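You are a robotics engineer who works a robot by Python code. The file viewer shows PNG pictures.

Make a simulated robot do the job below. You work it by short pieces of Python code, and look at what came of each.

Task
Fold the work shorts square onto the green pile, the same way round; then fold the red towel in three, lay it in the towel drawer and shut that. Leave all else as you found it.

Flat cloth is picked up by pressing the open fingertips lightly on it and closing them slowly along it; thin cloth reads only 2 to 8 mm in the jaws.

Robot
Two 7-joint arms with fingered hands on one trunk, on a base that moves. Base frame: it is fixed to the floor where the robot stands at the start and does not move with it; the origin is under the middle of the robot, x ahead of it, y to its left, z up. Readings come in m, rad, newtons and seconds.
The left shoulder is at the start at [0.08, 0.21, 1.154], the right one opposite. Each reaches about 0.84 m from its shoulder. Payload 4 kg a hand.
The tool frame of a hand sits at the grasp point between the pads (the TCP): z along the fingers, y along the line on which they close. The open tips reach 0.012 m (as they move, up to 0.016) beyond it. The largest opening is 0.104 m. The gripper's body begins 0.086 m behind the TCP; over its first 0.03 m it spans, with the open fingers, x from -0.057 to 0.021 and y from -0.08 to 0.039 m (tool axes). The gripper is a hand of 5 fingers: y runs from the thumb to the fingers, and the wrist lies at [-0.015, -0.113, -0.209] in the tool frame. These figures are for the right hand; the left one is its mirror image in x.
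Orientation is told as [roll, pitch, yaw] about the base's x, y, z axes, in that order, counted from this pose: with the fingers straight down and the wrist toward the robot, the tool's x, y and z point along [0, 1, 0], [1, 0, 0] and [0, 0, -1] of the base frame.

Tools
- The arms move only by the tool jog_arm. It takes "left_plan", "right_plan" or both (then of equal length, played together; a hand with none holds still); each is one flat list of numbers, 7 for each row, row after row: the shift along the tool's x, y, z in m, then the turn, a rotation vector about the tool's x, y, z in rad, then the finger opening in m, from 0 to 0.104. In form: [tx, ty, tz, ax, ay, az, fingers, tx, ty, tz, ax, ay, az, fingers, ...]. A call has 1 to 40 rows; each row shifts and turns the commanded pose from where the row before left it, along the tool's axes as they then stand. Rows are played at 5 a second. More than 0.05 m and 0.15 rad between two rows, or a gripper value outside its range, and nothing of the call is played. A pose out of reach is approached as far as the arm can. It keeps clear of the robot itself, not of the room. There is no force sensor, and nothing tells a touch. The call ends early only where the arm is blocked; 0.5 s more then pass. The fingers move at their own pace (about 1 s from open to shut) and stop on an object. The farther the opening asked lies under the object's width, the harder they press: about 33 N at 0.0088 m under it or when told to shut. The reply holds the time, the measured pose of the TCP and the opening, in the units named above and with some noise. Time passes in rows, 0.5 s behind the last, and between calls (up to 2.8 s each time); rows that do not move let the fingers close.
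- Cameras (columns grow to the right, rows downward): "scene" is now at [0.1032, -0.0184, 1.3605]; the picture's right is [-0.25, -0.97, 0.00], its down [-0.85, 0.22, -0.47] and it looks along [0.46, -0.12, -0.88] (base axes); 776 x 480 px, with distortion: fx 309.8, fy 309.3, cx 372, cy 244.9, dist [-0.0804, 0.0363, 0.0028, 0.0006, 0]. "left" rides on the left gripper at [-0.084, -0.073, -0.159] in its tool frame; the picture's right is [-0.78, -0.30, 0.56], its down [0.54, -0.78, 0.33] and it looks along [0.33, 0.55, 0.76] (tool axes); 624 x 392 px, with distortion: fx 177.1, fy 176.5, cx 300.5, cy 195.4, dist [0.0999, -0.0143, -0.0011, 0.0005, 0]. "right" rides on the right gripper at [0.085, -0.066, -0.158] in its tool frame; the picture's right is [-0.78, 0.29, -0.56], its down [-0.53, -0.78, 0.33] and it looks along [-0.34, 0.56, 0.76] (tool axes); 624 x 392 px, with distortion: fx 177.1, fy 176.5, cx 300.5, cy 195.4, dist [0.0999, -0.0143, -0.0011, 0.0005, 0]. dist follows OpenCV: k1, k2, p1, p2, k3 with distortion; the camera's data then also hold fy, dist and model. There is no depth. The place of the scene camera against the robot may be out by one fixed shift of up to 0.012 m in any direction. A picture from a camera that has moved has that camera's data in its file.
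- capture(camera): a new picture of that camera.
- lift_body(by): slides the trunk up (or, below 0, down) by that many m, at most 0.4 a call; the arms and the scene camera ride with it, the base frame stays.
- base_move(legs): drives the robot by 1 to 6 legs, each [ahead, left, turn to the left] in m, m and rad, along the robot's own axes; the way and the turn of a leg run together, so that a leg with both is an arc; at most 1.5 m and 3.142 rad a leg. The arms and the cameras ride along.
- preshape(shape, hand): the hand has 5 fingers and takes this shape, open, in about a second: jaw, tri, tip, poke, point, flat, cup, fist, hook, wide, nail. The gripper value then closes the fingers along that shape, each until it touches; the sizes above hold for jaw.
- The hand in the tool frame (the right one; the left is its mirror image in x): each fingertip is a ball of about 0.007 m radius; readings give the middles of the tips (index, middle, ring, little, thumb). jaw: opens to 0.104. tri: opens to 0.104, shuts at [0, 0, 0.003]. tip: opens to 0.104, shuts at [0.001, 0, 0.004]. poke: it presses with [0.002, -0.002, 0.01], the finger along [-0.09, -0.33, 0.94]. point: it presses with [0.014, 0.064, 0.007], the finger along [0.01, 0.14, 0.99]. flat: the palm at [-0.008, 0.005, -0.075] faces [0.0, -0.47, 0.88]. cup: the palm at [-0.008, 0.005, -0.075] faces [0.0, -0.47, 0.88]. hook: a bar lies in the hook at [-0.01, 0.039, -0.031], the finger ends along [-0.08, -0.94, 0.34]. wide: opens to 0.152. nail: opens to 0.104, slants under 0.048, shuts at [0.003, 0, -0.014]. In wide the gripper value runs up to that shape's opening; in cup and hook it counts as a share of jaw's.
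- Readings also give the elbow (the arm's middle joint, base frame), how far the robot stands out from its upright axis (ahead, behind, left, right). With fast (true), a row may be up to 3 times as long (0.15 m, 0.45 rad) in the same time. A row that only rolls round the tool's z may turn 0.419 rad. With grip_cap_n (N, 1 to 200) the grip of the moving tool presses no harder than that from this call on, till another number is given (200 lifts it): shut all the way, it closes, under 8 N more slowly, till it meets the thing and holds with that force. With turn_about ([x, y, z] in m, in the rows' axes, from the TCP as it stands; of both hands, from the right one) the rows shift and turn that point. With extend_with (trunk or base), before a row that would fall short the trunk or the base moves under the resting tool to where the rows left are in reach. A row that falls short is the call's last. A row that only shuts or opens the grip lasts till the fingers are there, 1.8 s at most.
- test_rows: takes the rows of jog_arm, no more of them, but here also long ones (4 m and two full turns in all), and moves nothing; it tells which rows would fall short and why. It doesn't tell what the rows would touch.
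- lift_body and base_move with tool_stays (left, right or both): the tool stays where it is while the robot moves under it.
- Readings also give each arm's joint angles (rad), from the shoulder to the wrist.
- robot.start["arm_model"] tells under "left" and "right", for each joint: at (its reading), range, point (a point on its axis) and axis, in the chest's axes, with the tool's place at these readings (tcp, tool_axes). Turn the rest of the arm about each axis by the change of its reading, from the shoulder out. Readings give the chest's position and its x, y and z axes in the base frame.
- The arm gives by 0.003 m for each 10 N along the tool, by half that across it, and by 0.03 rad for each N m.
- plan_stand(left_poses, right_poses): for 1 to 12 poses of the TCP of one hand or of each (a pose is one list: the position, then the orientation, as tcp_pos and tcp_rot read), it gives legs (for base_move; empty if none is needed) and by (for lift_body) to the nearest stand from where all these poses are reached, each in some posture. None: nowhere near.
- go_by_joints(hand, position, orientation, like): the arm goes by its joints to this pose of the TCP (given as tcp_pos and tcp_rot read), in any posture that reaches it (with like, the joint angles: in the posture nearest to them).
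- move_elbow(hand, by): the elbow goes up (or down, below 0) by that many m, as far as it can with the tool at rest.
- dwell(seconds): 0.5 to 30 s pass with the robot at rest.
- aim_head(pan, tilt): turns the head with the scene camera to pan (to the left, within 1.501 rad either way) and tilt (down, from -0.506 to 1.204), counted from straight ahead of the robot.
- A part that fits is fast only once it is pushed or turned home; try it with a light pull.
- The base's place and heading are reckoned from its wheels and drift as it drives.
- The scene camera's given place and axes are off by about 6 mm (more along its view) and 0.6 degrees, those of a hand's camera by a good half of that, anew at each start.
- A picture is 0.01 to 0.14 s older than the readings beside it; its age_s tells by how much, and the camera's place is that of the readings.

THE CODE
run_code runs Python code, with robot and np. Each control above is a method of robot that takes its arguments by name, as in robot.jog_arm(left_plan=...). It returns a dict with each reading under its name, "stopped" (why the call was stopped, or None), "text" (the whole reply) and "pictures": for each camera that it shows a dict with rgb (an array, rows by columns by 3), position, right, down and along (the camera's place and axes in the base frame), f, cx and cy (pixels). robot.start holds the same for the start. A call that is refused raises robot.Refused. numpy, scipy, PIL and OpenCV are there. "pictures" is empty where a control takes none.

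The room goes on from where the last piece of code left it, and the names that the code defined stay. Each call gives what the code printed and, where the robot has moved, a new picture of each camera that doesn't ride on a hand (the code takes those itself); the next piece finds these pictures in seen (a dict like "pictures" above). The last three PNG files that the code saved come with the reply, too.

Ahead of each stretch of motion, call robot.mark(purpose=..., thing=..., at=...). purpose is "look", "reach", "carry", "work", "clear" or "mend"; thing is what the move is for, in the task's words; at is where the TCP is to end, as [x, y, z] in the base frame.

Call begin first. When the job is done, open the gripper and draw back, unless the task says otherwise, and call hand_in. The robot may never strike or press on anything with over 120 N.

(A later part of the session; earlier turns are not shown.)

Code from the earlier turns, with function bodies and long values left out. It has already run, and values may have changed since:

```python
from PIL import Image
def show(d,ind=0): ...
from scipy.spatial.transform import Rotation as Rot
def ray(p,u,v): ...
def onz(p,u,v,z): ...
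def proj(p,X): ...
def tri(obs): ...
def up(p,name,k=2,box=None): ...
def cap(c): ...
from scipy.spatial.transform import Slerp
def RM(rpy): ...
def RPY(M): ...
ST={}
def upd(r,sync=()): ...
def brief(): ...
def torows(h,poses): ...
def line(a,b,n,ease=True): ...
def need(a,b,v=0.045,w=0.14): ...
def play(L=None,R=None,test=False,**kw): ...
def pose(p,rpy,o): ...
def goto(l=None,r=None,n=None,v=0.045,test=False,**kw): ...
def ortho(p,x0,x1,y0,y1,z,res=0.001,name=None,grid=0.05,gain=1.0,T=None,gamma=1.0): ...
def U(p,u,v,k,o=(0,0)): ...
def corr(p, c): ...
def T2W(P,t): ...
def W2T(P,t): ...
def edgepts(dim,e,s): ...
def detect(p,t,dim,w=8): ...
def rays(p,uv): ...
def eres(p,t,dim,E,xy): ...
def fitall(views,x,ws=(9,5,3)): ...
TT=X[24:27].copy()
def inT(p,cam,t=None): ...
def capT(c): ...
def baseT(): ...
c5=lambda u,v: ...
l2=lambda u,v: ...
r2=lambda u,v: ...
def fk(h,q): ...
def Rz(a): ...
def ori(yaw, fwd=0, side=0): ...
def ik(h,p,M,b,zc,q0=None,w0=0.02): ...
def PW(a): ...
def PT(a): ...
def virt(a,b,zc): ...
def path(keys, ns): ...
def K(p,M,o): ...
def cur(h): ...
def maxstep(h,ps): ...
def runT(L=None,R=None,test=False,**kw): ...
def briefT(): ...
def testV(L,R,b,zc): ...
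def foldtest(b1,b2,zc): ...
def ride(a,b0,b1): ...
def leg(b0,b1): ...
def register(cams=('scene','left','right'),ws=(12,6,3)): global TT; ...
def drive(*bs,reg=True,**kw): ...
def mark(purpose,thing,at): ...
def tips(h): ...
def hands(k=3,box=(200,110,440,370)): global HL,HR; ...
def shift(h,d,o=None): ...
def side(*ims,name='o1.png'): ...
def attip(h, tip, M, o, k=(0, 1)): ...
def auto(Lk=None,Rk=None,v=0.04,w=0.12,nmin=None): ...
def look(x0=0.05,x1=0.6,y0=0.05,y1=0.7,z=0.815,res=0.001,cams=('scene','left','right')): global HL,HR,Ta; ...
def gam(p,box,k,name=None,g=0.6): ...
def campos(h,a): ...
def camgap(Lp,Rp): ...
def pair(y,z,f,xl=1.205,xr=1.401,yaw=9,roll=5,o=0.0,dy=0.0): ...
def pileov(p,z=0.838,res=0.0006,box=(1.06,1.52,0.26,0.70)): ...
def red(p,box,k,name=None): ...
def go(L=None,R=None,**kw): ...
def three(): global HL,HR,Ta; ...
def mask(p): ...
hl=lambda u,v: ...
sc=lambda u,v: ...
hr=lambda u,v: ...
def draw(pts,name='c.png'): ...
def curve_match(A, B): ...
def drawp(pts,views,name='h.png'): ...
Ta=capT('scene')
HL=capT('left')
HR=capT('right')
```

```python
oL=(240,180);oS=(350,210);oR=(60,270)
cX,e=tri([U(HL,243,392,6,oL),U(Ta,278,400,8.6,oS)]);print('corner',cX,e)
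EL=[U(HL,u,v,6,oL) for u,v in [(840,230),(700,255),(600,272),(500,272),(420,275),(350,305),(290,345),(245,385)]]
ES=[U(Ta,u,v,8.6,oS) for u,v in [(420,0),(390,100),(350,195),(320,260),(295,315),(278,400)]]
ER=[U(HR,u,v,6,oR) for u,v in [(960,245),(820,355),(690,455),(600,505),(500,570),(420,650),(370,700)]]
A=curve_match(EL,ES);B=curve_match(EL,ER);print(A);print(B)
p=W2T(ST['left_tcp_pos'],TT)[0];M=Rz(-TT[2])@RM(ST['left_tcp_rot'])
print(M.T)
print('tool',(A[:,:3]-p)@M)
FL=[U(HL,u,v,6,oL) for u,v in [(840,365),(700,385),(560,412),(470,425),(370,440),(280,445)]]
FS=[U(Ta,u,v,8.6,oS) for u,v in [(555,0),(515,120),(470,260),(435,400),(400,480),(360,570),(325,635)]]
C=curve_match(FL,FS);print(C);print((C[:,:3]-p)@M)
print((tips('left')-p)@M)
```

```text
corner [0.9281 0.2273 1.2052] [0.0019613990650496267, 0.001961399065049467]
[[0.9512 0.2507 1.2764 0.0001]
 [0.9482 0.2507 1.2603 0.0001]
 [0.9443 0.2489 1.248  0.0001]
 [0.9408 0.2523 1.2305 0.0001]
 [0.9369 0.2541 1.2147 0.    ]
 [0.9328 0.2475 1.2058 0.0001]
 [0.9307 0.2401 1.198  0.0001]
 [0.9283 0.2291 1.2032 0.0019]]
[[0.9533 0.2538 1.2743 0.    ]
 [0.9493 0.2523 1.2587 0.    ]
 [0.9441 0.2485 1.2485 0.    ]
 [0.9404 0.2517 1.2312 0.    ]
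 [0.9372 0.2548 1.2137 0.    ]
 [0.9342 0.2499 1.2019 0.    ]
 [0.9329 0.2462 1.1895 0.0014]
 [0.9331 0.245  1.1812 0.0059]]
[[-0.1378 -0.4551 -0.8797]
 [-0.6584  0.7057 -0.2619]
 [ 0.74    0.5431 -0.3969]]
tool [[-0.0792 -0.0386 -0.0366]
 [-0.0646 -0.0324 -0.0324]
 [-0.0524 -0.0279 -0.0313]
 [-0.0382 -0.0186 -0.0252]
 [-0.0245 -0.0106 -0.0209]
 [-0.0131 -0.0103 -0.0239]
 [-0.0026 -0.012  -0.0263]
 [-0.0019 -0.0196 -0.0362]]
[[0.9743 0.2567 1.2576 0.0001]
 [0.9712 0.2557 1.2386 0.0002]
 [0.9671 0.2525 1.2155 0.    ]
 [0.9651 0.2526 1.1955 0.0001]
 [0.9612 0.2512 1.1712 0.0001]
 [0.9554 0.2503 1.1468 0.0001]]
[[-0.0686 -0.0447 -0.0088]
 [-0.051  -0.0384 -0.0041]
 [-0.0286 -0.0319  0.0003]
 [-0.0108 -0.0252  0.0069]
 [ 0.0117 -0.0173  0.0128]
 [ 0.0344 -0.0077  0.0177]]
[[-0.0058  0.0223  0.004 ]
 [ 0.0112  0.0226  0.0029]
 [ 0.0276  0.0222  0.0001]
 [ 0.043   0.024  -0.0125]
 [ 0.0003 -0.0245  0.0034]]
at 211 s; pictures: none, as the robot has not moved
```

```python
cX,e=tri([U(HL,243,392,6,oL),U(Ta,232,588,8.6,oS)]);print('corner',cX,e,(cX-p)@M)
ES=[U(Ta,u,v,8.6,oS) for u,v in [(420,0),(390,100),(350,195),(320,260),(295,315),(278,400),(240,525),(232,588)]]
A=curve_match(EL,ES);print(np.c_[A,(A[:,:3]-p)@M])
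GL=[U(HL,u,v,6,oL) for u,v in [(243,392),(275,412),(310,425),(350,425)]]
GS=[U(Ta,u,v,8.6,oS) for u,v in [(232,588),(270,594),(310,592),(350,575)]]
G=curve_match(GL,GS);print(np.c_[G,(G[:,:3]-p)@M])
side(gam(HL,(260,200,340,280),10,g=0.5),gam(Ta,(365,235,415,295),13.3,g=0.5),name='h.png')
t=tips('left');drawp(list(t),[(HL,(240,180,380,310),5),(Ta,(350,210,440,300),7),(HR,(60,270,220,392),4)],'c.png')
```

```text
corner [0.9315 0.2422 1.1461] [0.014535053727180083, 0.014535053727179994] [ 0.0419  0.0025 -0.004 ]
[[ 0.9512  0.2507  1.2764  0.0001 -0.0792 -0.0386 -0.0366]
 [ 0.9482  0.2507  1.2603  0.0001 -0.0646 -0.0324 -0.0324]
 [ 0.9443  0.2489  1.248   0.0001 -0.0524 -0.0279 -0.0313]
 [ 0.9408  0.2523  1.2305  0.0001 -0.0382 -0.0186 -0.0252]
 [ 0.9369  0.2541  1.2147  0.     -0.0245 -0.0106 -0.0209]
 [ 0.9328  0.2475  1.2058  0.0001 -0.0131 -0.0103 -0.0239]
 [ 0.9307  0.2401  1.198   0.0001 -0.0026 -0.012  -0.0263]
 [ 0.9287  0.2314  1.1961  0.      0.0034 -0.0164 -0.0319]]
[[ 0.9533  0.2732  1.0988  0.004   0.0665  0.0224  0.0477]
 [ 0.9545  0.2635  1.1159  0.0077  0.0557  0.0103  0.0365]
 [ 0.9552  0.2556  1.1313  0.0113  0.0457  0.0002  0.0266]
 [ 0.9555  0.2503  1.1445  0.0154  0.0364 -0.0072  0.0188]]
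at 211 s; pictures: h.png, c.png
```

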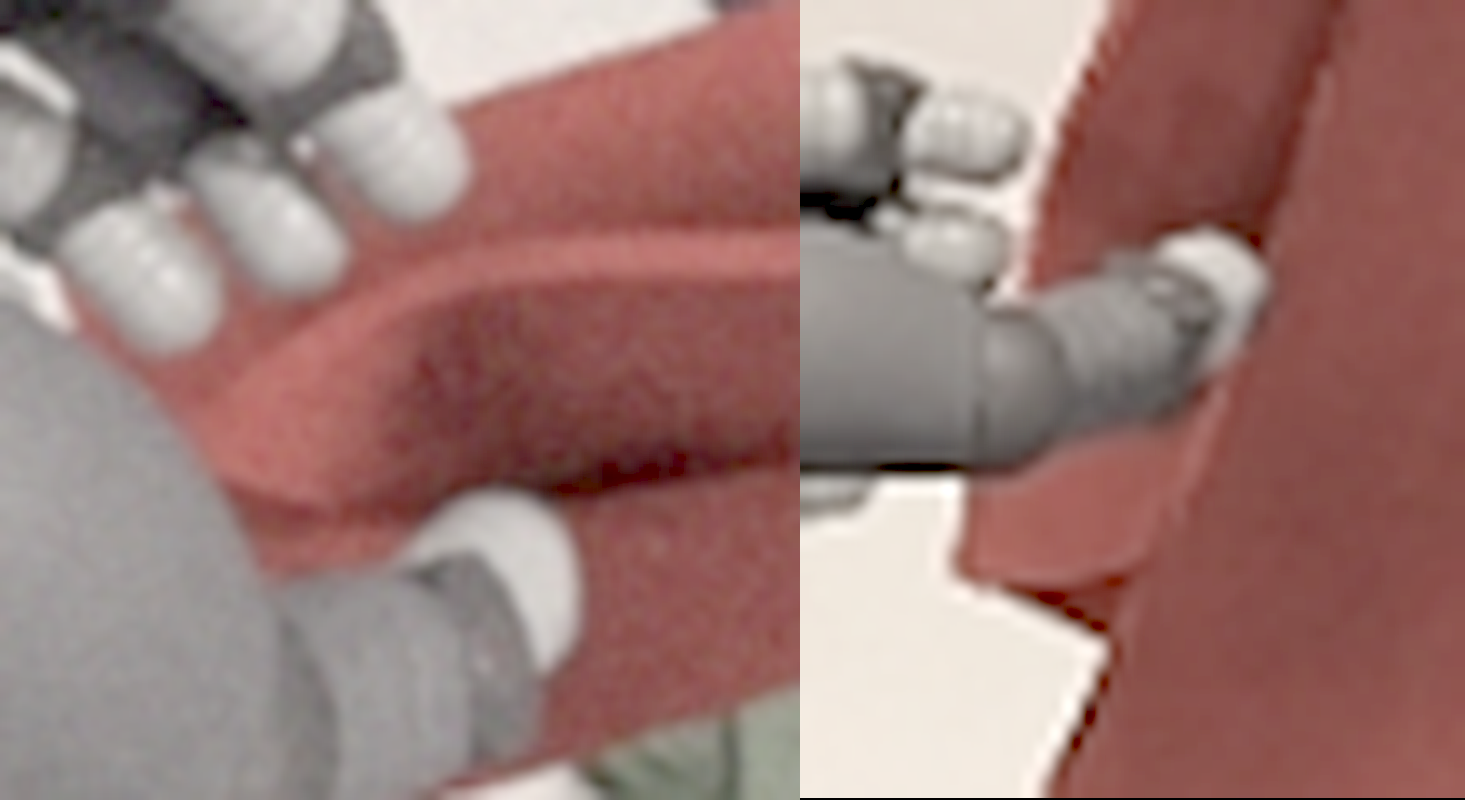

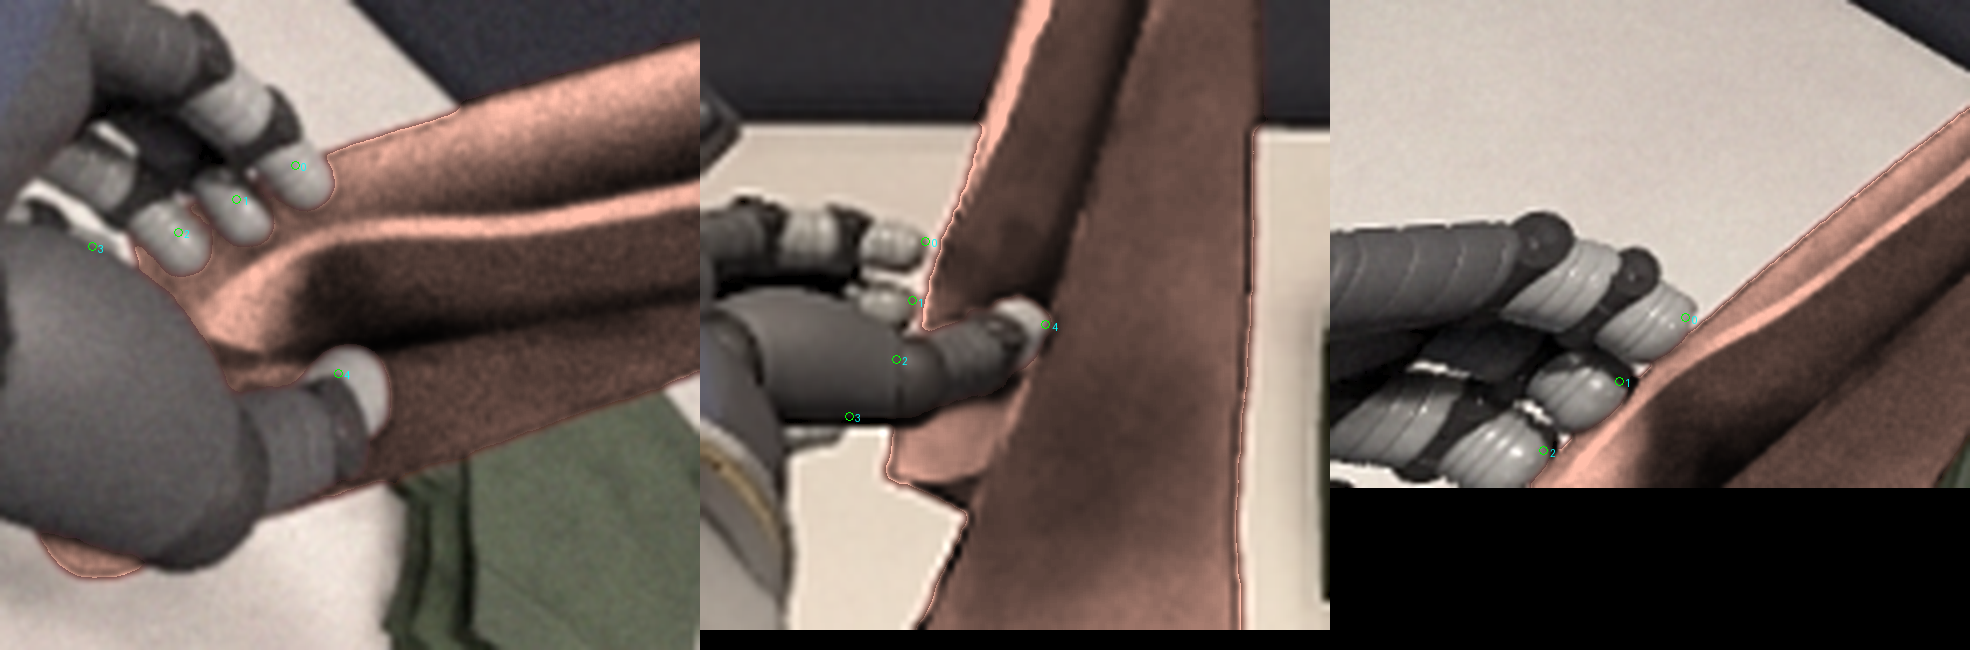

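```python
def off(L,d):return [(a,u+d[0],v+d[1]) for a,u,v in L]
dL=(-2.4,-1.9);dS=(3.1,0);dR=(8.2,-1.3)
np.set_printoptions(linewidth=160)
cX,e=tri(off([U(HL,243,392,6,oL)],dL)+off([U(Ta,232,588,8.6,oS)],dS));print('corner',cX,e,(cX-p)@M)
A=curve_match(off(EL,dL),off(ES,dS));print(np.c_[A,(A[:,:3]-p)@M])
B=curve_match(off(EL,dL),off(ER,dR));print(np.c_[B,(B[:,:3]-p)@M])
G=curve_match(off(GL,dL),off(GS,dS));print(np.c_[G,(G[:,:3]-p)@M])
C=curve_match(off(FL,dL),off(FS,dS));print(np.c_[C,(C[:,:3]-p)@M])
```

```text
corner [0.936  0.2555 1.1245] [0.011093677033944972, 0.011093677033945003] [0.0544 0.0146 0.0151]
[[ 0.9577  0.2631  1.2674  0.0001 -0.0778 -0.0318 -0.0214]
 [ 0.9542  0.263   1.2486  0.     -0.0608 -0.0246 -0.0166]
 [ 0.9502  0.2618  1.234   0.     -0.0468 -0.019  -0.0144]
 [ 0.9459  0.266   1.2131  0.0001 -0.0298 -0.0078 -0.007 ]
 [ 0.9417  0.269   1.1939  0.0001 -0.0137  0.0022 -0.0009]
 [ 0.9383  0.264   1.1794  0.0001  0.0018  0.0046 -0.0004]
 [ 0.9355  0.2551  1.1697  0.0002  0.0148  0.0028 -0.0035]
 [ 0.9326  0.2434  1.1704  0.      0.0199 -0.0038 -0.0122]]
[[ 0.963   0.2705  1.2618  0.     -0.077  -0.0286 -0.0113]
 [ 0.9587  0.2698  1.2425  0.     -0.0591 -0.0212 -0.0072]
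 [ 0.9545  0.2688  1.2266  0.     -0.044  -0.015  -0.0045]
 [ 0.9495  0.2723  1.2056  0.     -0.0265 -0.0037  0.002 ]
 [ 0.9459  0.2774  1.1823  0.     -0.0078  0.0084  0.0114]
 [ 0.9408  0.269   1.1713  0.0001  0.0064  0.0087  0.0074]
 [ 0.9391  0.2639  1.1567  0.0015  0.0218  0.01    0.0091]
 [ 0.9392  0.2623  1.147   0.007   0.031   0.0113  0.0122]]
[[0.9574 0.285  1.0792 0.0001 0.0778 0.0332 0.0649]
 [0.9597 0.2766 1.0946 0.0038 0.0678 0.0216 0.0559]
 [0.9611 0.2693 1.1093 0.008  0.058  0.0117 0.0472]
 [0.9622 0.265  1.1217 0.0125 0.0489 0.0048 0.0407]]
[[ 0.9811  0.2669  1.2485  0.     -0.0662 -0.0396  0.0055]
 [ 0.9777  0.2659  1.2267  0.     -0.0461 -0.0323  0.011 ]
 [ 0.9737  0.2635  1.2     0.0001 -0.0209 -0.0244  0.0174]
 [ 0.9717  0.2643  1.1759  0.0001  0.0002 -0.0162  0.0259]
 [ 0.9664  0.2621  1.15    0.0001  0.0247 -0.0075  0.031 ]
 [ 0.96    0.2616  1.1213  0.      0.0511  0.004   0.0374]]
at 211 s; pictures: none, as the robot has not moved
```

```python
M2=Rz(np.radians(-33))@cur('left')[1]
print(cur('left')[0],M2.T)
P2=np.array([0.958,0.276,1.166])
Lp,_=auto([K(P2,M2,0.036)],None,w=0.09)
print(len(Lp),camgap(Lp,None))
mark('mend','second corner of the red towel',P2)
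r=go(L=Lp)
three();t=tips('left');print(t)
side(red(HL,(230,160,390,310),5.2),red(Ta,(350,210,440,300),8.6),name='h.png')
```

```text
[0.9441 0.2618 1.182 ] [[-0.3678 -0.3039 -0.8789]
 [-0.1654  0.9514 -0.2597]
 [ 0.9151  0.0499 -0.4002]]
7 [0.136 0.142 0.153 0.164 0.176 0.184 0.187]
t 213.3 stopped None baseT [ 0.9222 -0.2511  1.5745] chest z 1.3652
  left [0.9554 0.2763 1.1666] err [-0.0026  0.0003  0.0006] rot err [-0.002 -0.    -0.002] open 0.036 elbow [ 0.587 -0.037  1.128] q [0.637, 0.684, -1.154, 1.794, 0.744, -0.93, 1.477]
  right [0.9869 0.3001 1.3852] err [-0.0031  0.0001  0.0002] rot err [-0.004 -0.006 -0.001] open 0.0038 elbow [1.196 0.078 1.212] q [0.211, 1.091, -0.592, 2.005, 0.206, -1.585, 0.487]
[[0.9572 0.3013 1.164 ]
 [0.9507 0.297  1.1488]
 [0.9407 0.2915 1.1349]
 [0.924  0.2893 1.1269]
 [0.962  0.2522 1.1718]]
at 213 s; pictures: scene, c.png, h.png
```

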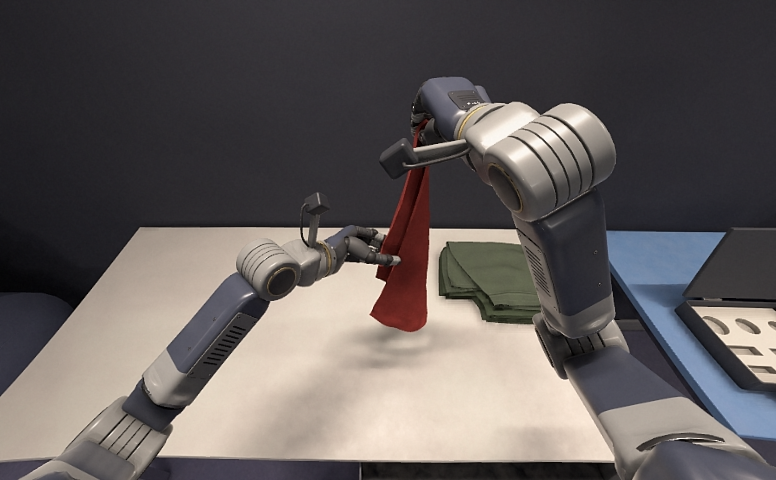

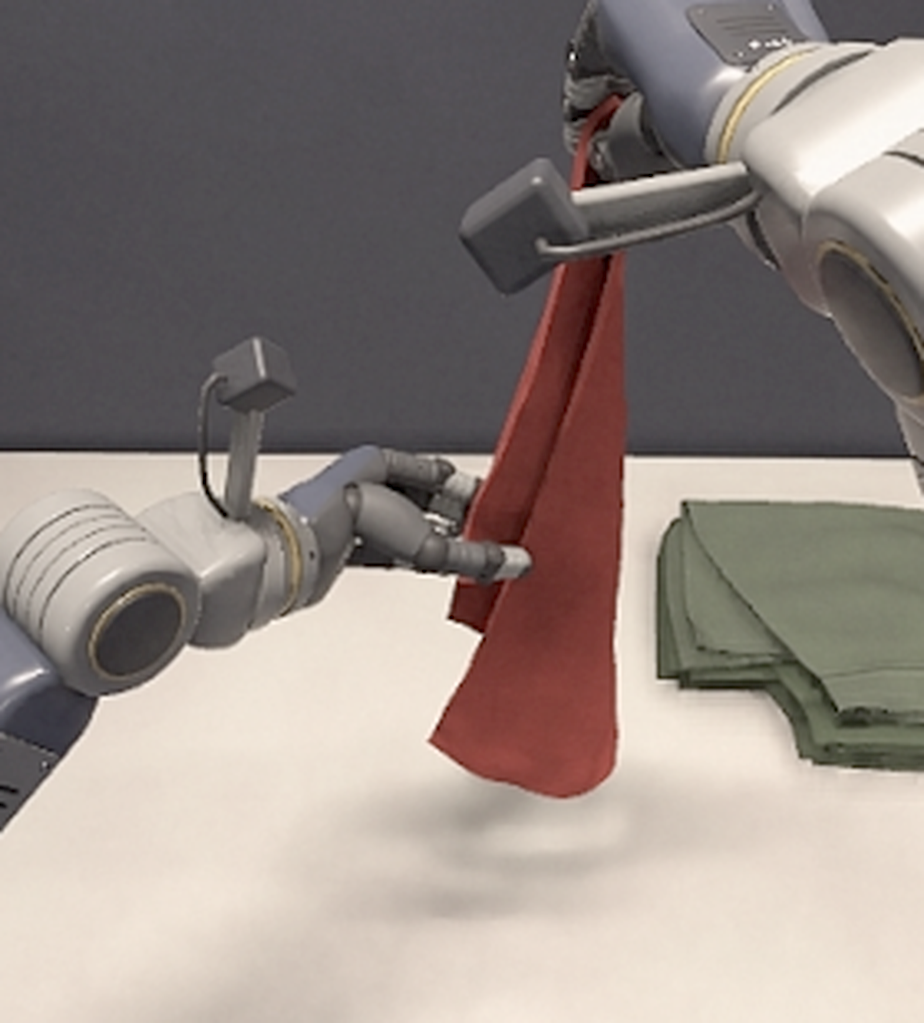

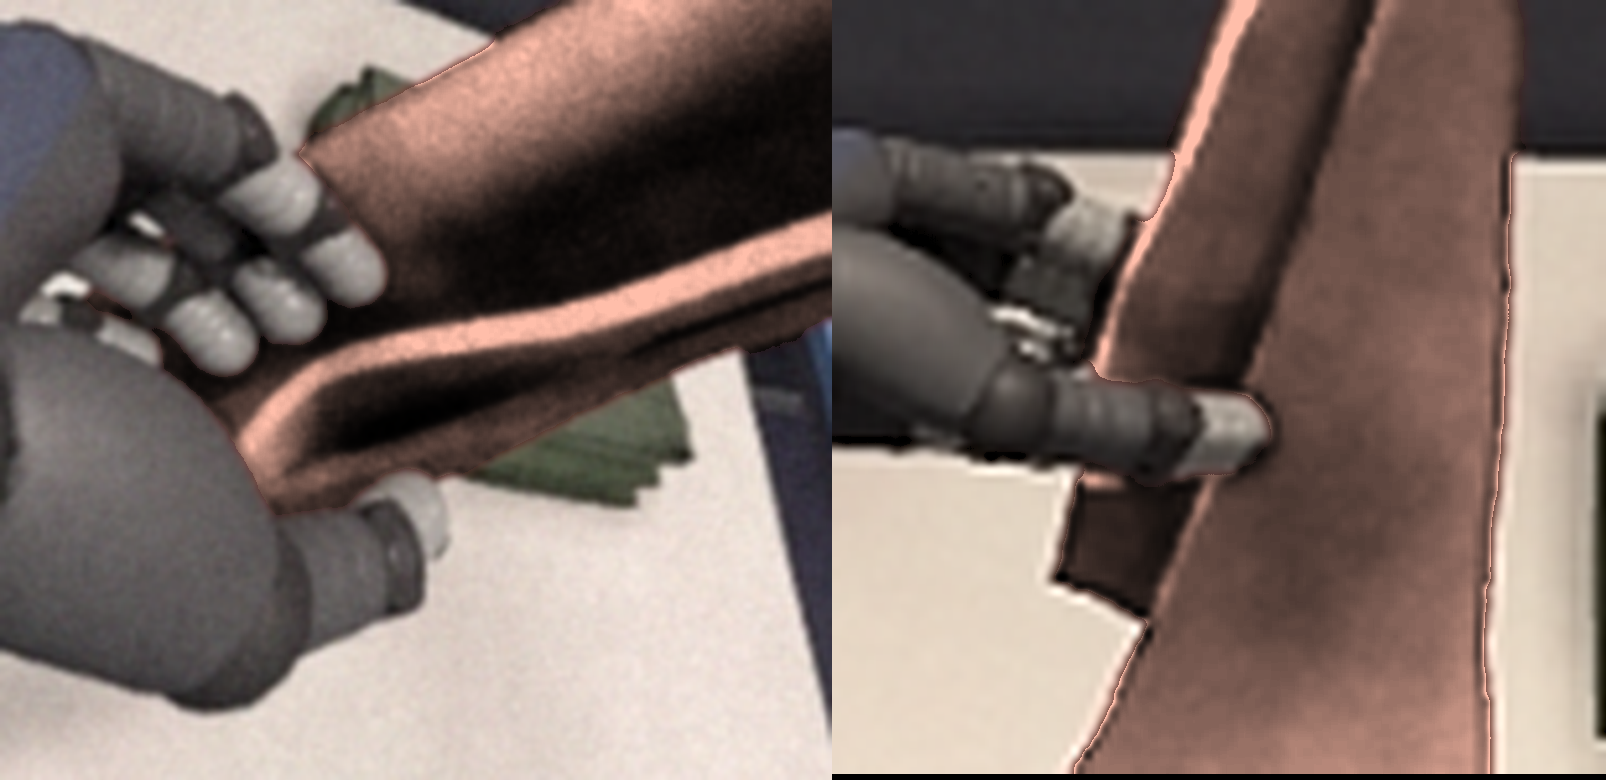

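```python
Lp=path([cur('left'),shift('left',[-0.002,0,0.008],0.018),shift('left',[-0.001,0,0.008],0.0)],[3,4])
Lp+= [Lp[-1]]
mark('mend','second corner of the red towel',Lp[-1][0])
r=go(L=Lp)
three();t=tips('left');print(t)
side(red(HL,(230,160,390,310),5.2),red(Ta,(350,210,440,300),8.6),name='h.png')
```

```text
t 216.4 stopped None baseT [ 0.9222 -0.2511  1.5745] chest z 1.3652
  left [0.9543 0.2756 1.1742] err [-0.0027 -0.0004  0.0002] rot err [-0.002 -0.    -0.003] open 0.0042 elbow [ 0.586 -0.033  1.13 ] q [0.632, 0.698, -1.14, 1.806, 0.747, -0.951, 1.491]
  right [0.9869 0.3001 1.3852] err [-0.0031  0.0001  0.0002] rot err [-0.004 -0.006 -0.001] open 0.0038 elbow [1.196 0.078 1.212] q [0.211, 1.091, -0.592, 2.005, 0.206, -1.585, 0.487]
[[0.9579 0.2881 1.1748]
 [0.9516 0.2802 1.1613]
 [0.9427 0.272  1.1484]
 [0.9259 0.269  1.14  ]
 [0.9551 0.2741 1.1744]]
at 216 s; pictures: scene, c.png, h.png
```

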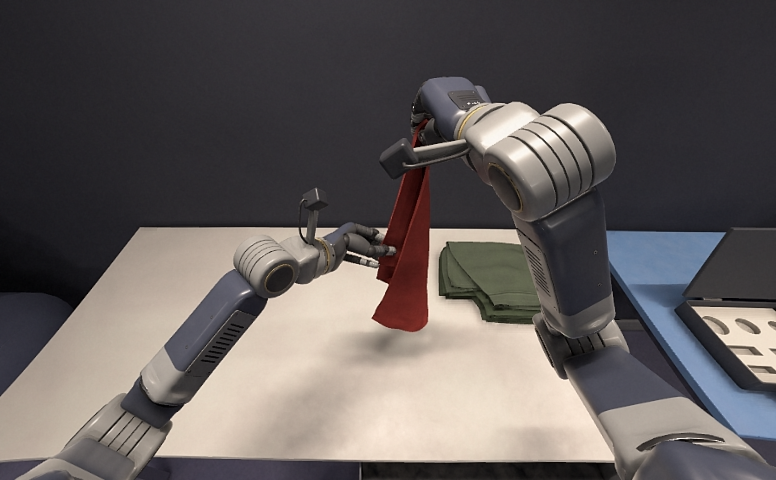

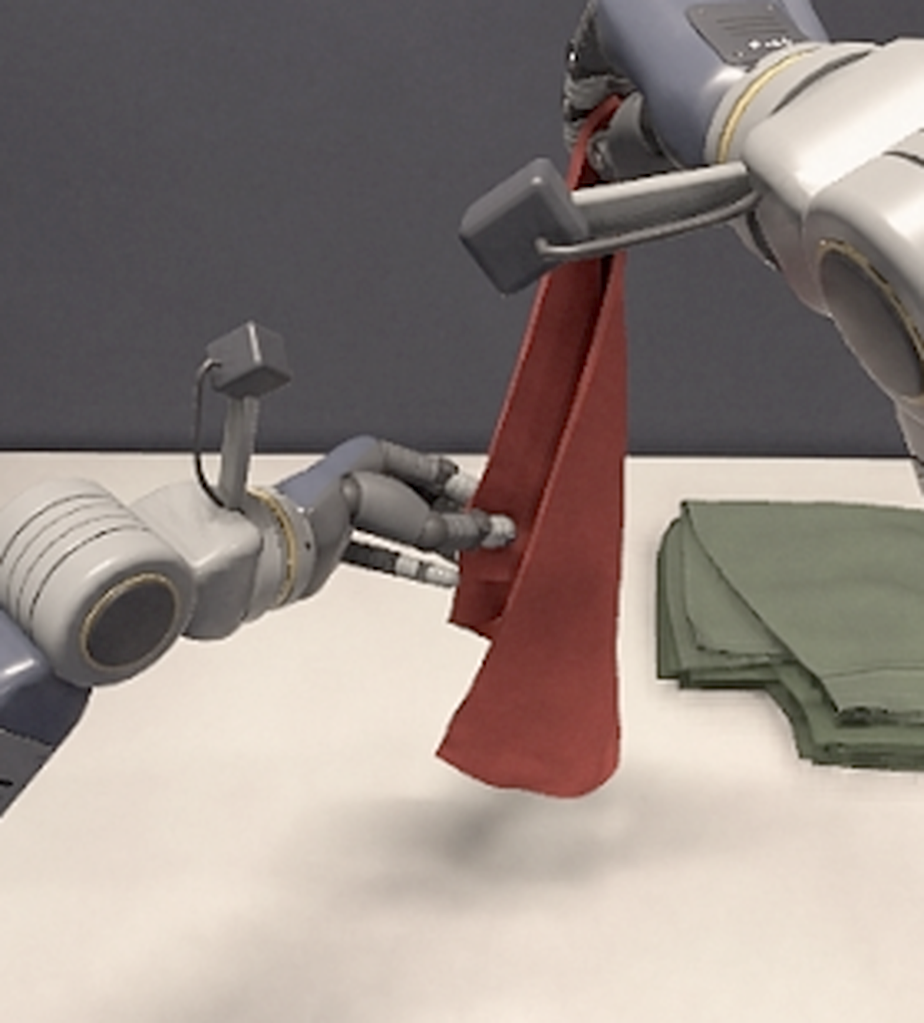

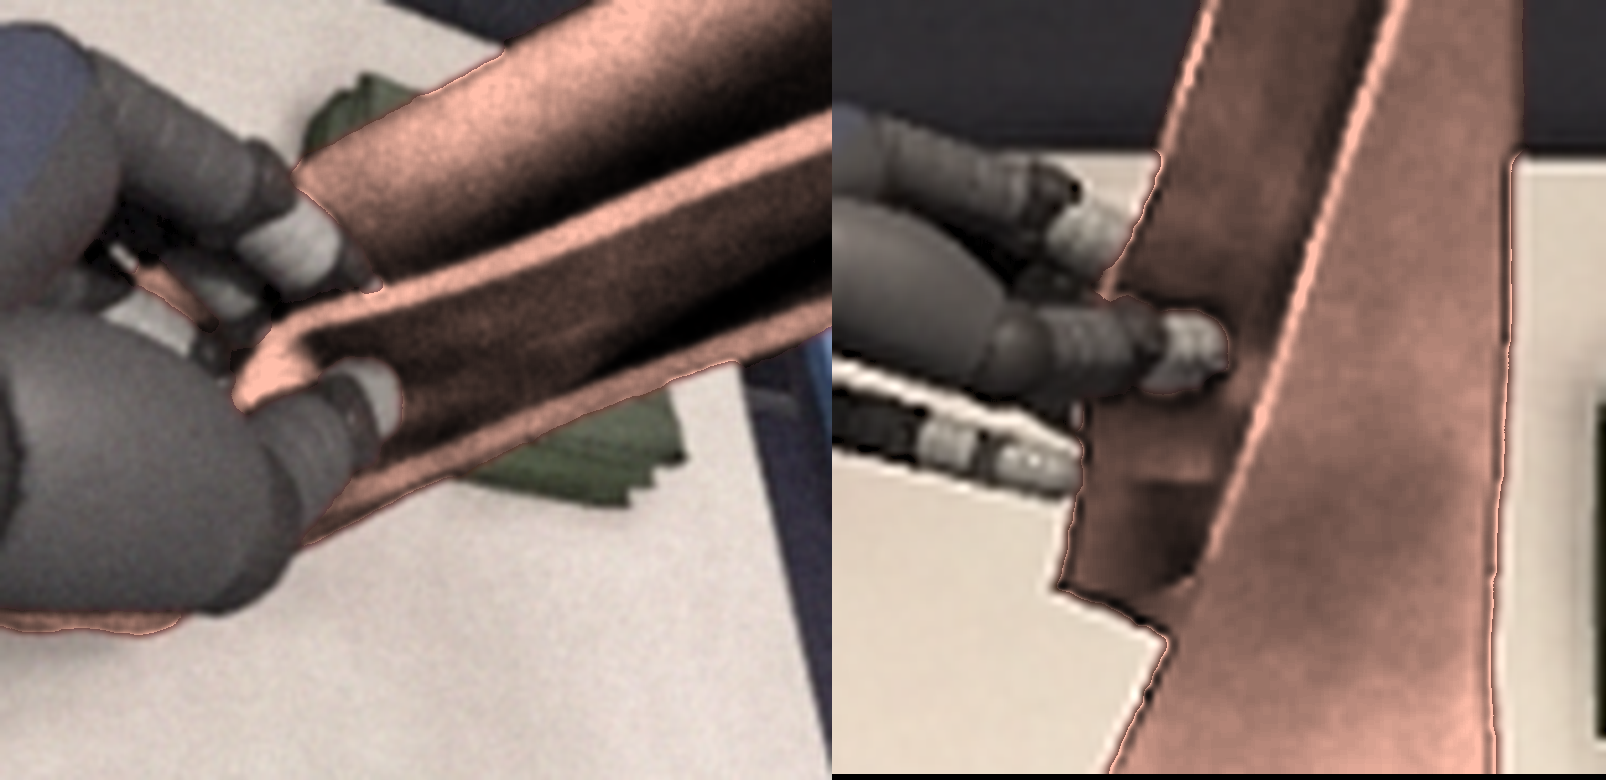

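```python
def pr(y,z,f,xc=0.96,s=0.212,yaw=8,rl=2,rr=6,o=0.0,dy=0.0):
    return K([xc-s/2,y+dy,z],ori(90-yaw,f,-rl),o),K([xc+s/2,y,z],ori(90+yaw,f,rr),o)
a0,b0=cur('left'),cur('right');a1,b1=pr(0.37,1.30,25)
def level(a0,b0,a1,b1,n):
    e0=b0[0]-a0[0];e1=b1[0]-a1[0];l0,l1=np.linalg.norm(e0),np.linalg.norm(e1)
    ax=np.cross(e0,e1);ang=np.arccos(e0@e1/l0/l1);ax/=np.linalg.norm(ax)
    sa=Slerp([0,1],Rot.from_matrix([a0[1],a1[1]]));sb=Slerp([0,1],Rot.from_matrix([b0[1],b1[1]]))
    A=[];B=[]
    for i in range(1,n+1):
        t=i/n;s=0.2*t+0.8*t*t*(3-2*t)
        e=Rot.from_rotvec(ax*ang*s).apply(e0/l0)*(l0+(l1-l0)*s-0.008*np.sin(np.pi*s))
        m=(a0[0]+b0[0])/2*(1-s)+(a1[0]+b1[0])/2*s+np.array([0,0,0.012*np.sin(np.pi*s)])
        A.append(K(m-e/2,sa(s).as_matrix(),0.));B.append(K(m+e/2,sb(s).as_matrix(),0.))
    return A,B
Lp,Rp=level(a0,b0,a1,b1,17)
print(np.linalg.norm(b0[0]-a0[0]),camgap(Lp,Rp))
r=runT(Lp,Rp,test=True)
```

```text
0.21490928318711602 [0.181 0.178 0.175 0.17  0.164 0.158 0.151 0.144 0.137 0.13  0.124 0.118 0.113 0.108 0.104 0.101 0.099]
(np.float64(0.0162), np.float64(0.107)) (np.float64(0.012), np.float64(0.023))
every row is in reach
left fingertips at the last pose, as now bent (base frame): [[0.089, 0.565, 1.301], [0.07, 0.564, 1.301], [0.054, 0.56, 1.301], [0.038, 0.558, 1.313], [0.082, 0.553, 1.3]]
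right fingertips at the last pose, as now bent (base frame): [[0.284, 0.582, 1.302], [0.3, 0.589, 1.301], [0.317, 0.584, 1.299], [0.335, 0.585, 1.31], [0.294, 0.575, 1.303]]
at 217 s; pictures: scene
```

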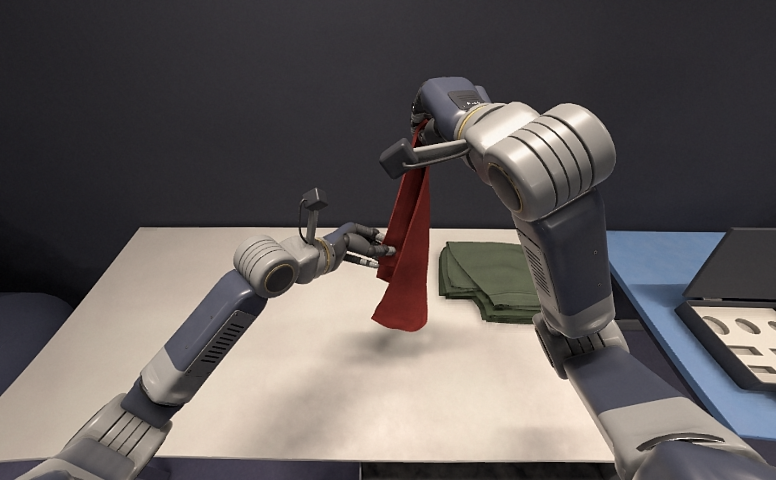

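```python
mark('carry','red towel',Rp[-1][0])
r=go(L=Lp,R=Rp)
three()
```

```text
t 221.9 stopped None baseT [ 0.9222 -0.2511  1.5745] chest z 1.3643
  left [0.8509 0.369  1.3008] err [-0.0031 -0.001   0.0008] rot err [ 0.    -0.003 -0.005] open 0.0018 elbow [0.543 0.074 1.333] q [0.536, 1.489, -1.203, 1.679, 0.668, -1.255, 0.96]
  right [1.0631 0.3699 1.3011] err [-0.0029 -0.0001  0.0011] rot err [-0.005 -0.002 -0.003] open 0.0038 elbow [1.22  0.053 1.186] q [0.339, 0.995, -0.463, 1.716, 0.436, -1.464, 0.281]
at 222 s; pictures: scene, h.png, c.png
```

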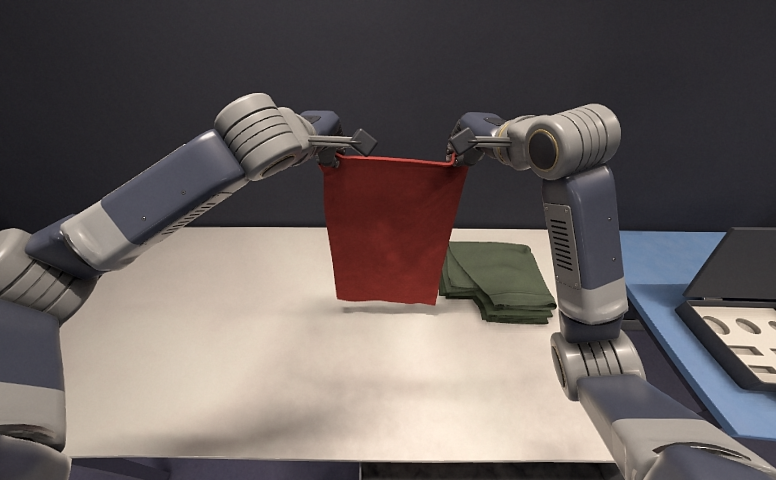

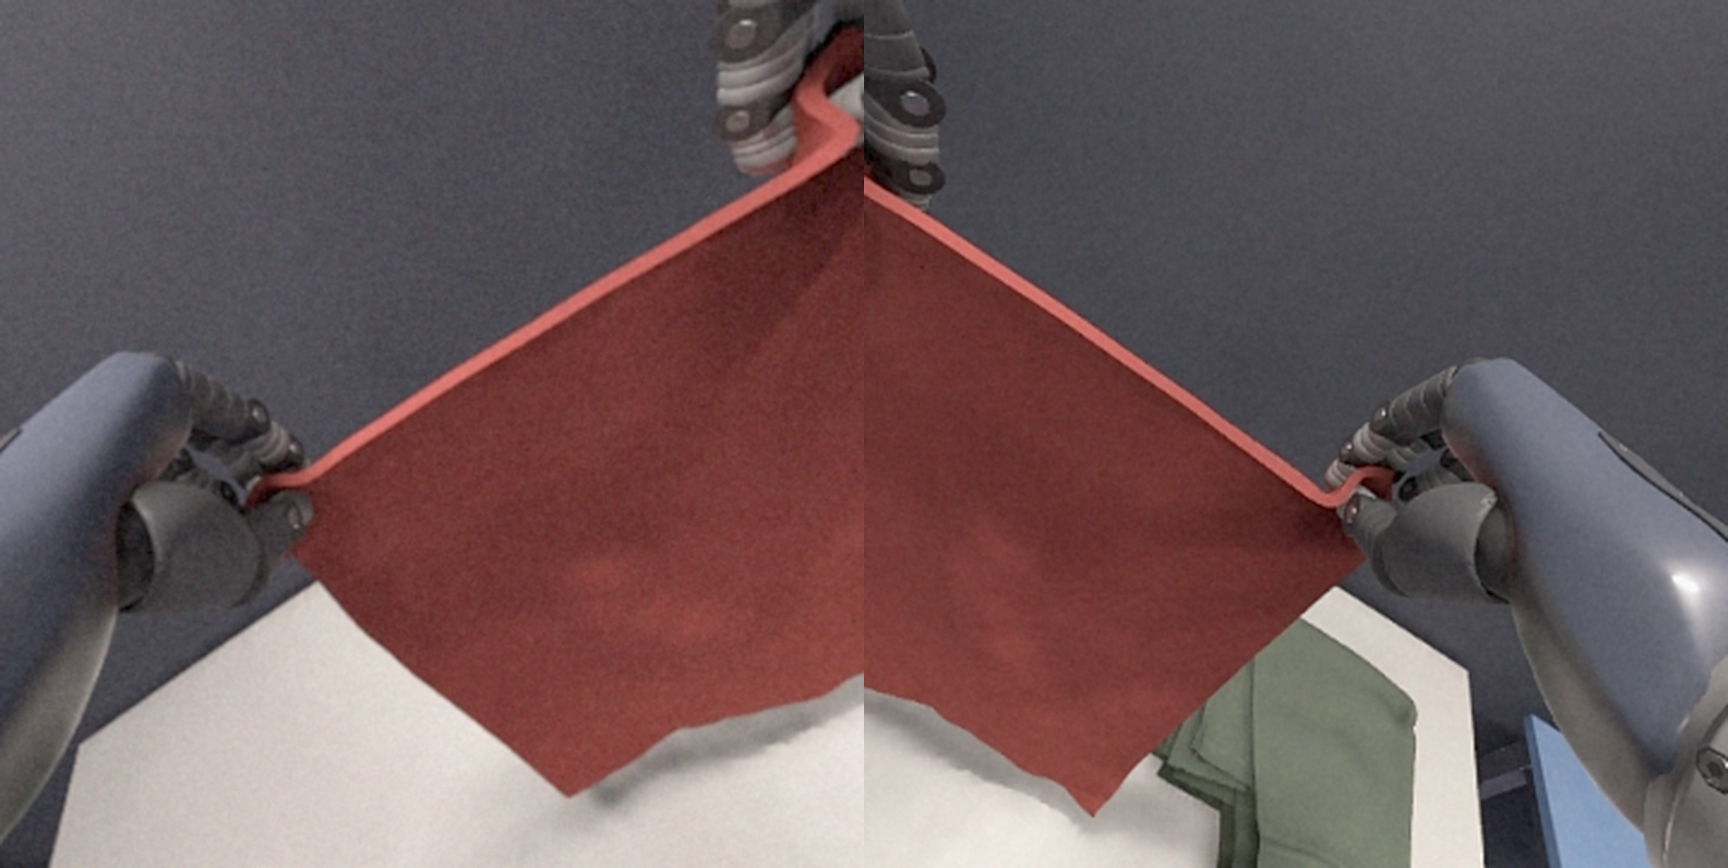

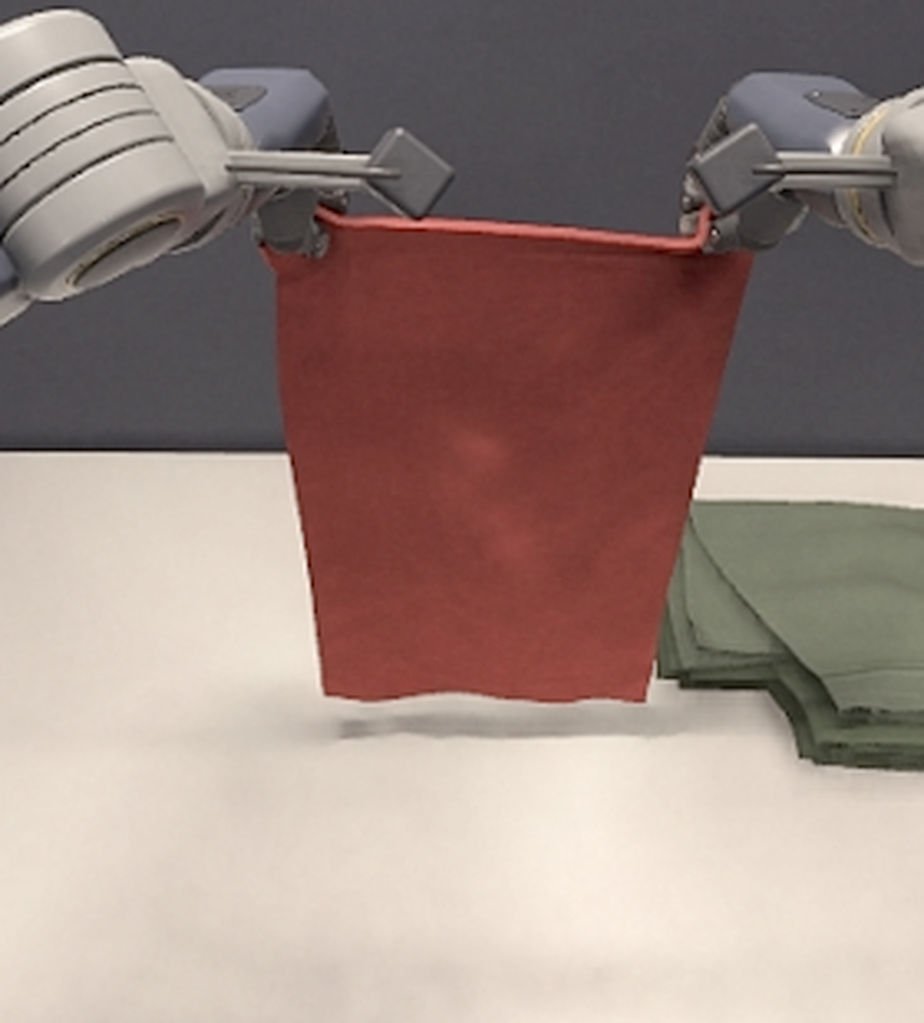

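```python
side(gam(HL,(260,200,340,280),7,g=0.5),gam(HR,(265,200,345,280),7,g=0.5),gam(Ta,(310,135,365,190),10,g=0.5),name='h.png')
print(ST['left_fingertips'],ST['right_fingertips'])
HL2=capT('left');HR2=capT('right');Ta2=capT('scene')
side(gam(HL2,(0,0,624,392),1.5),gam(HR2,(0,0,624,392),1.5),name='o1.png')
for a,b,c in [((325,695),(570,796),None),((646,701),None,(1093-864,816))]:
    obs=[U(Ta,*a,3.3,(240,90))]
    if b:obs.append(U(HL,*b,2.4,(180,30)))
    if c:obs.append(U(HR,*c,2.4,(100,30)))
    print(tri(obs))
```

```text
[[-0.0082, 0.0095, 0.0036], [0.0107, 0.0075, 0.0026], [0.0277, 0.0029, 0.0001], [0.0431, 0.0052, -0.0118], [-0.0008, -0.0023, 0.0004]] [[0.0056, 0.0111, 0.0042], [-0.0108, 0.0126, 0.0049], [-0.0272, 0.0056, 0.0021], [-0.0423, 0.0065, -0.0117], [-0.0025, 0.0028, -0.0009]]
(array([0.8213, 0.3666, 0.8674]), [0.0018300281140663992, 0.0018300281140661272])
(array([1.0875, 0.3583, 0.8752]), [0.00014073747137597427, 0.0001407374713757302])
at 225 s; pictures: h.png, o1.png
```

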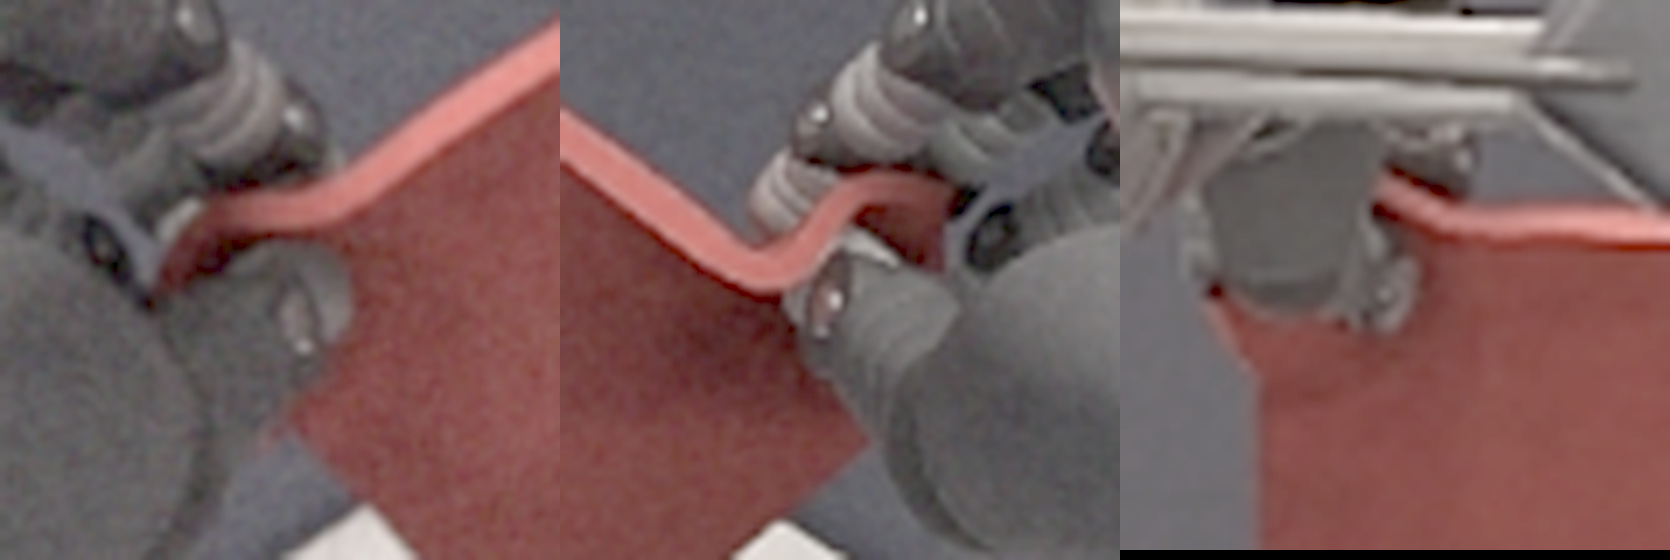

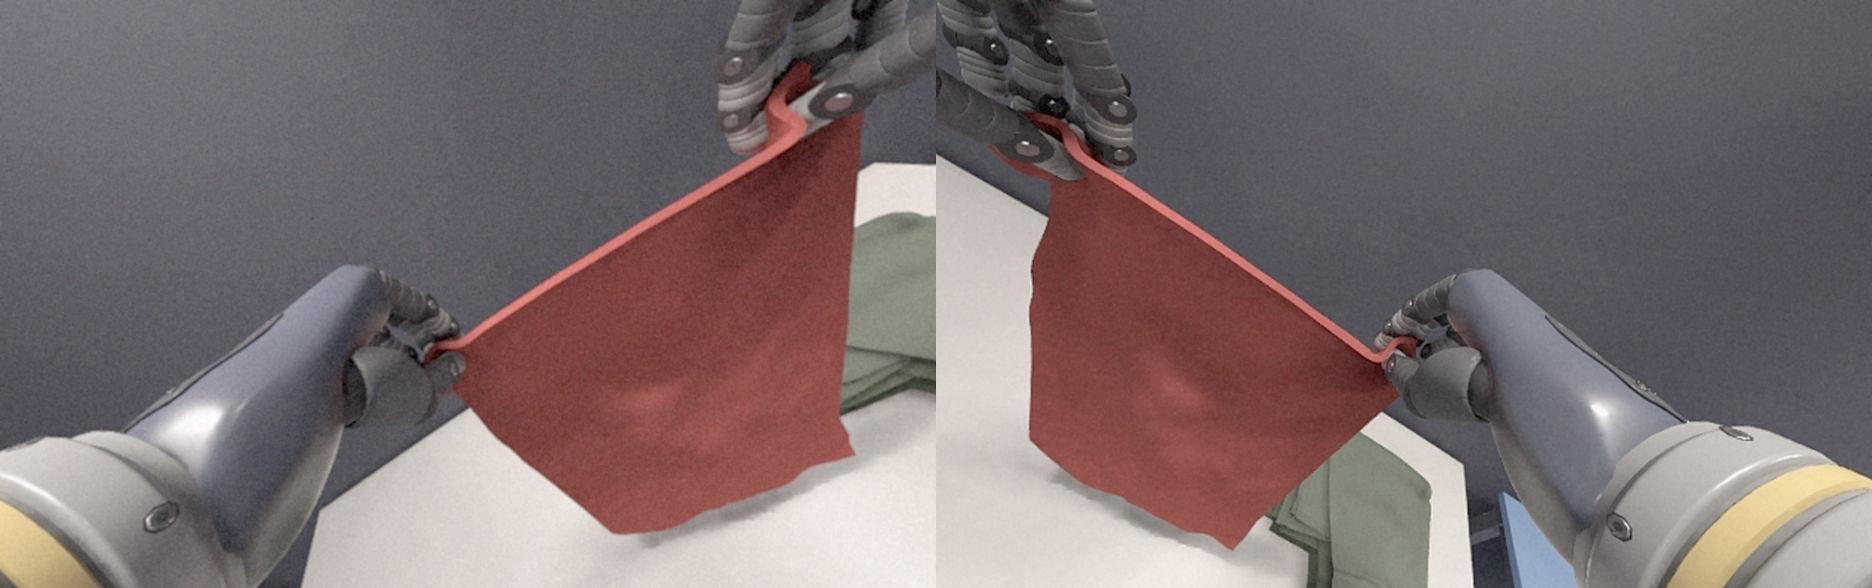

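```python
y1=0.40
def keysP(ks,**kw):
    P=[pr(*k[:3],**{**kw,**(k[3] if len(k)>3 else {})}) for k in ks];return [a for a,b in P],[b for a,b in P]
ks=[(y1-0.025,1.235,25),(y1-0.09,1.165,22),(y1-0.20,1.05,12),(y1-0.285,0.965,0),(y1-0.30,0.925,-6),(y1-0.25,0.90,-14),(y1-0.21,0.865,-20),(y1-0.195,0.835,-22)]
Lk,Rk=keysP(ks)
Lp,Rp=auto(Lk,Rk,v=0.025,w=0.08)
print(len(Lp),camgap(Lp,Rp))
r=runT(Lp,Rp,test=True)
```

```text
29 [0.099 0.099 0.099 0.099 0.099 0.098 0.097 0.097 0.096 0.095 0.094 0.093 0.092 0.09  0.089 0.087 0.085 0.083 0.081 0.078 0.076 0.073 0.071 0.068 0.066 0.064
 0.063 0.062 0.061]
(np.float64(0.0272), np.float64(0.053)) (np.float64(0.0272), np.float64(0.053))
every row is in reach
left fingertips at the last pose, as now bent (base frame): [[0.104, 0.399, 0.828], [0.086, 0.398, 0.829], [0.069, 0.395, 0.833], [0.052, 0.402, 0.843], [0.096, 0.39, 0.836]]
right fingertips at the last pose, as now bent (base frame): [[0.299, 0.416, 0.828], [0.315, 0.42, 0.825], [0.332, 0.417, 0.83], [0.348, 0.427, 0.84], [0.308, 0.412, 0.835]]
at 225 s; pictures: scene
```

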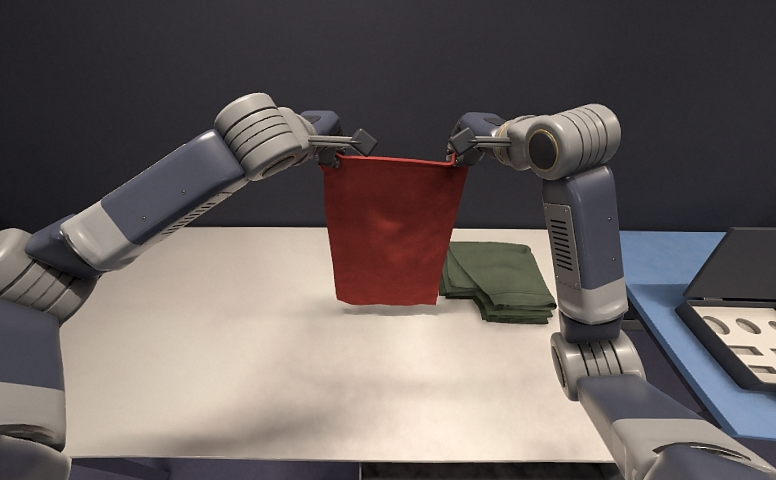

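```python
ks=[(0.378,1.262,25),(0.355,1.224,25),(0.29,1.16,22),(0.19,1.062,12),(0.10,0.968,0)]
Lk,Rk=keysP(ks)
Lp,Rp=auto(Lk,Rk,v=0.026,w=0.08,nmin=[3,3,4,5,6])
print(len(Lp))
mark('work','red towel, first fold',Rp[-1][0])
r=go(L=Lp,R=Rp)
look(0.72,1.2,0.0,0.5,0.804,0.00085)
gam(Ta,(220,230,560,480),3,'c.png',g=0.7)
side(gam(HL,(0,0,624,392),1.4),gam(HR,(0,0,624,392),1.4),name='h.png')
```

```text
22
t 230.8 stopped None baseT [ 0.9222 -0.2511  1.5745] chest z 1.3653
  left [0.852  0.0999 0.9676] err [-0.002  -0.0001 -0.0004] rot err [-0.003 -0.    -0.005] open 0.0018 elbow [ 0.517 -0.051  1.171] q [0.939, 0.829, -2.173, 2.08, 0.028, -1.332, 1.365]
  right [1.0635 0.1    0.9689] err [-0.0025 -0.      0.0009] rot err [ 0.002  0.    -0.002] open 0.0036 elbow [ 1.06  -0.294  1.1  ] q [0.6, -0.428, -0.496, 2.147, 0.094, -1.176, -0.319]
at 231 s; pictures: scene, o1.png, c.png, h.png
```

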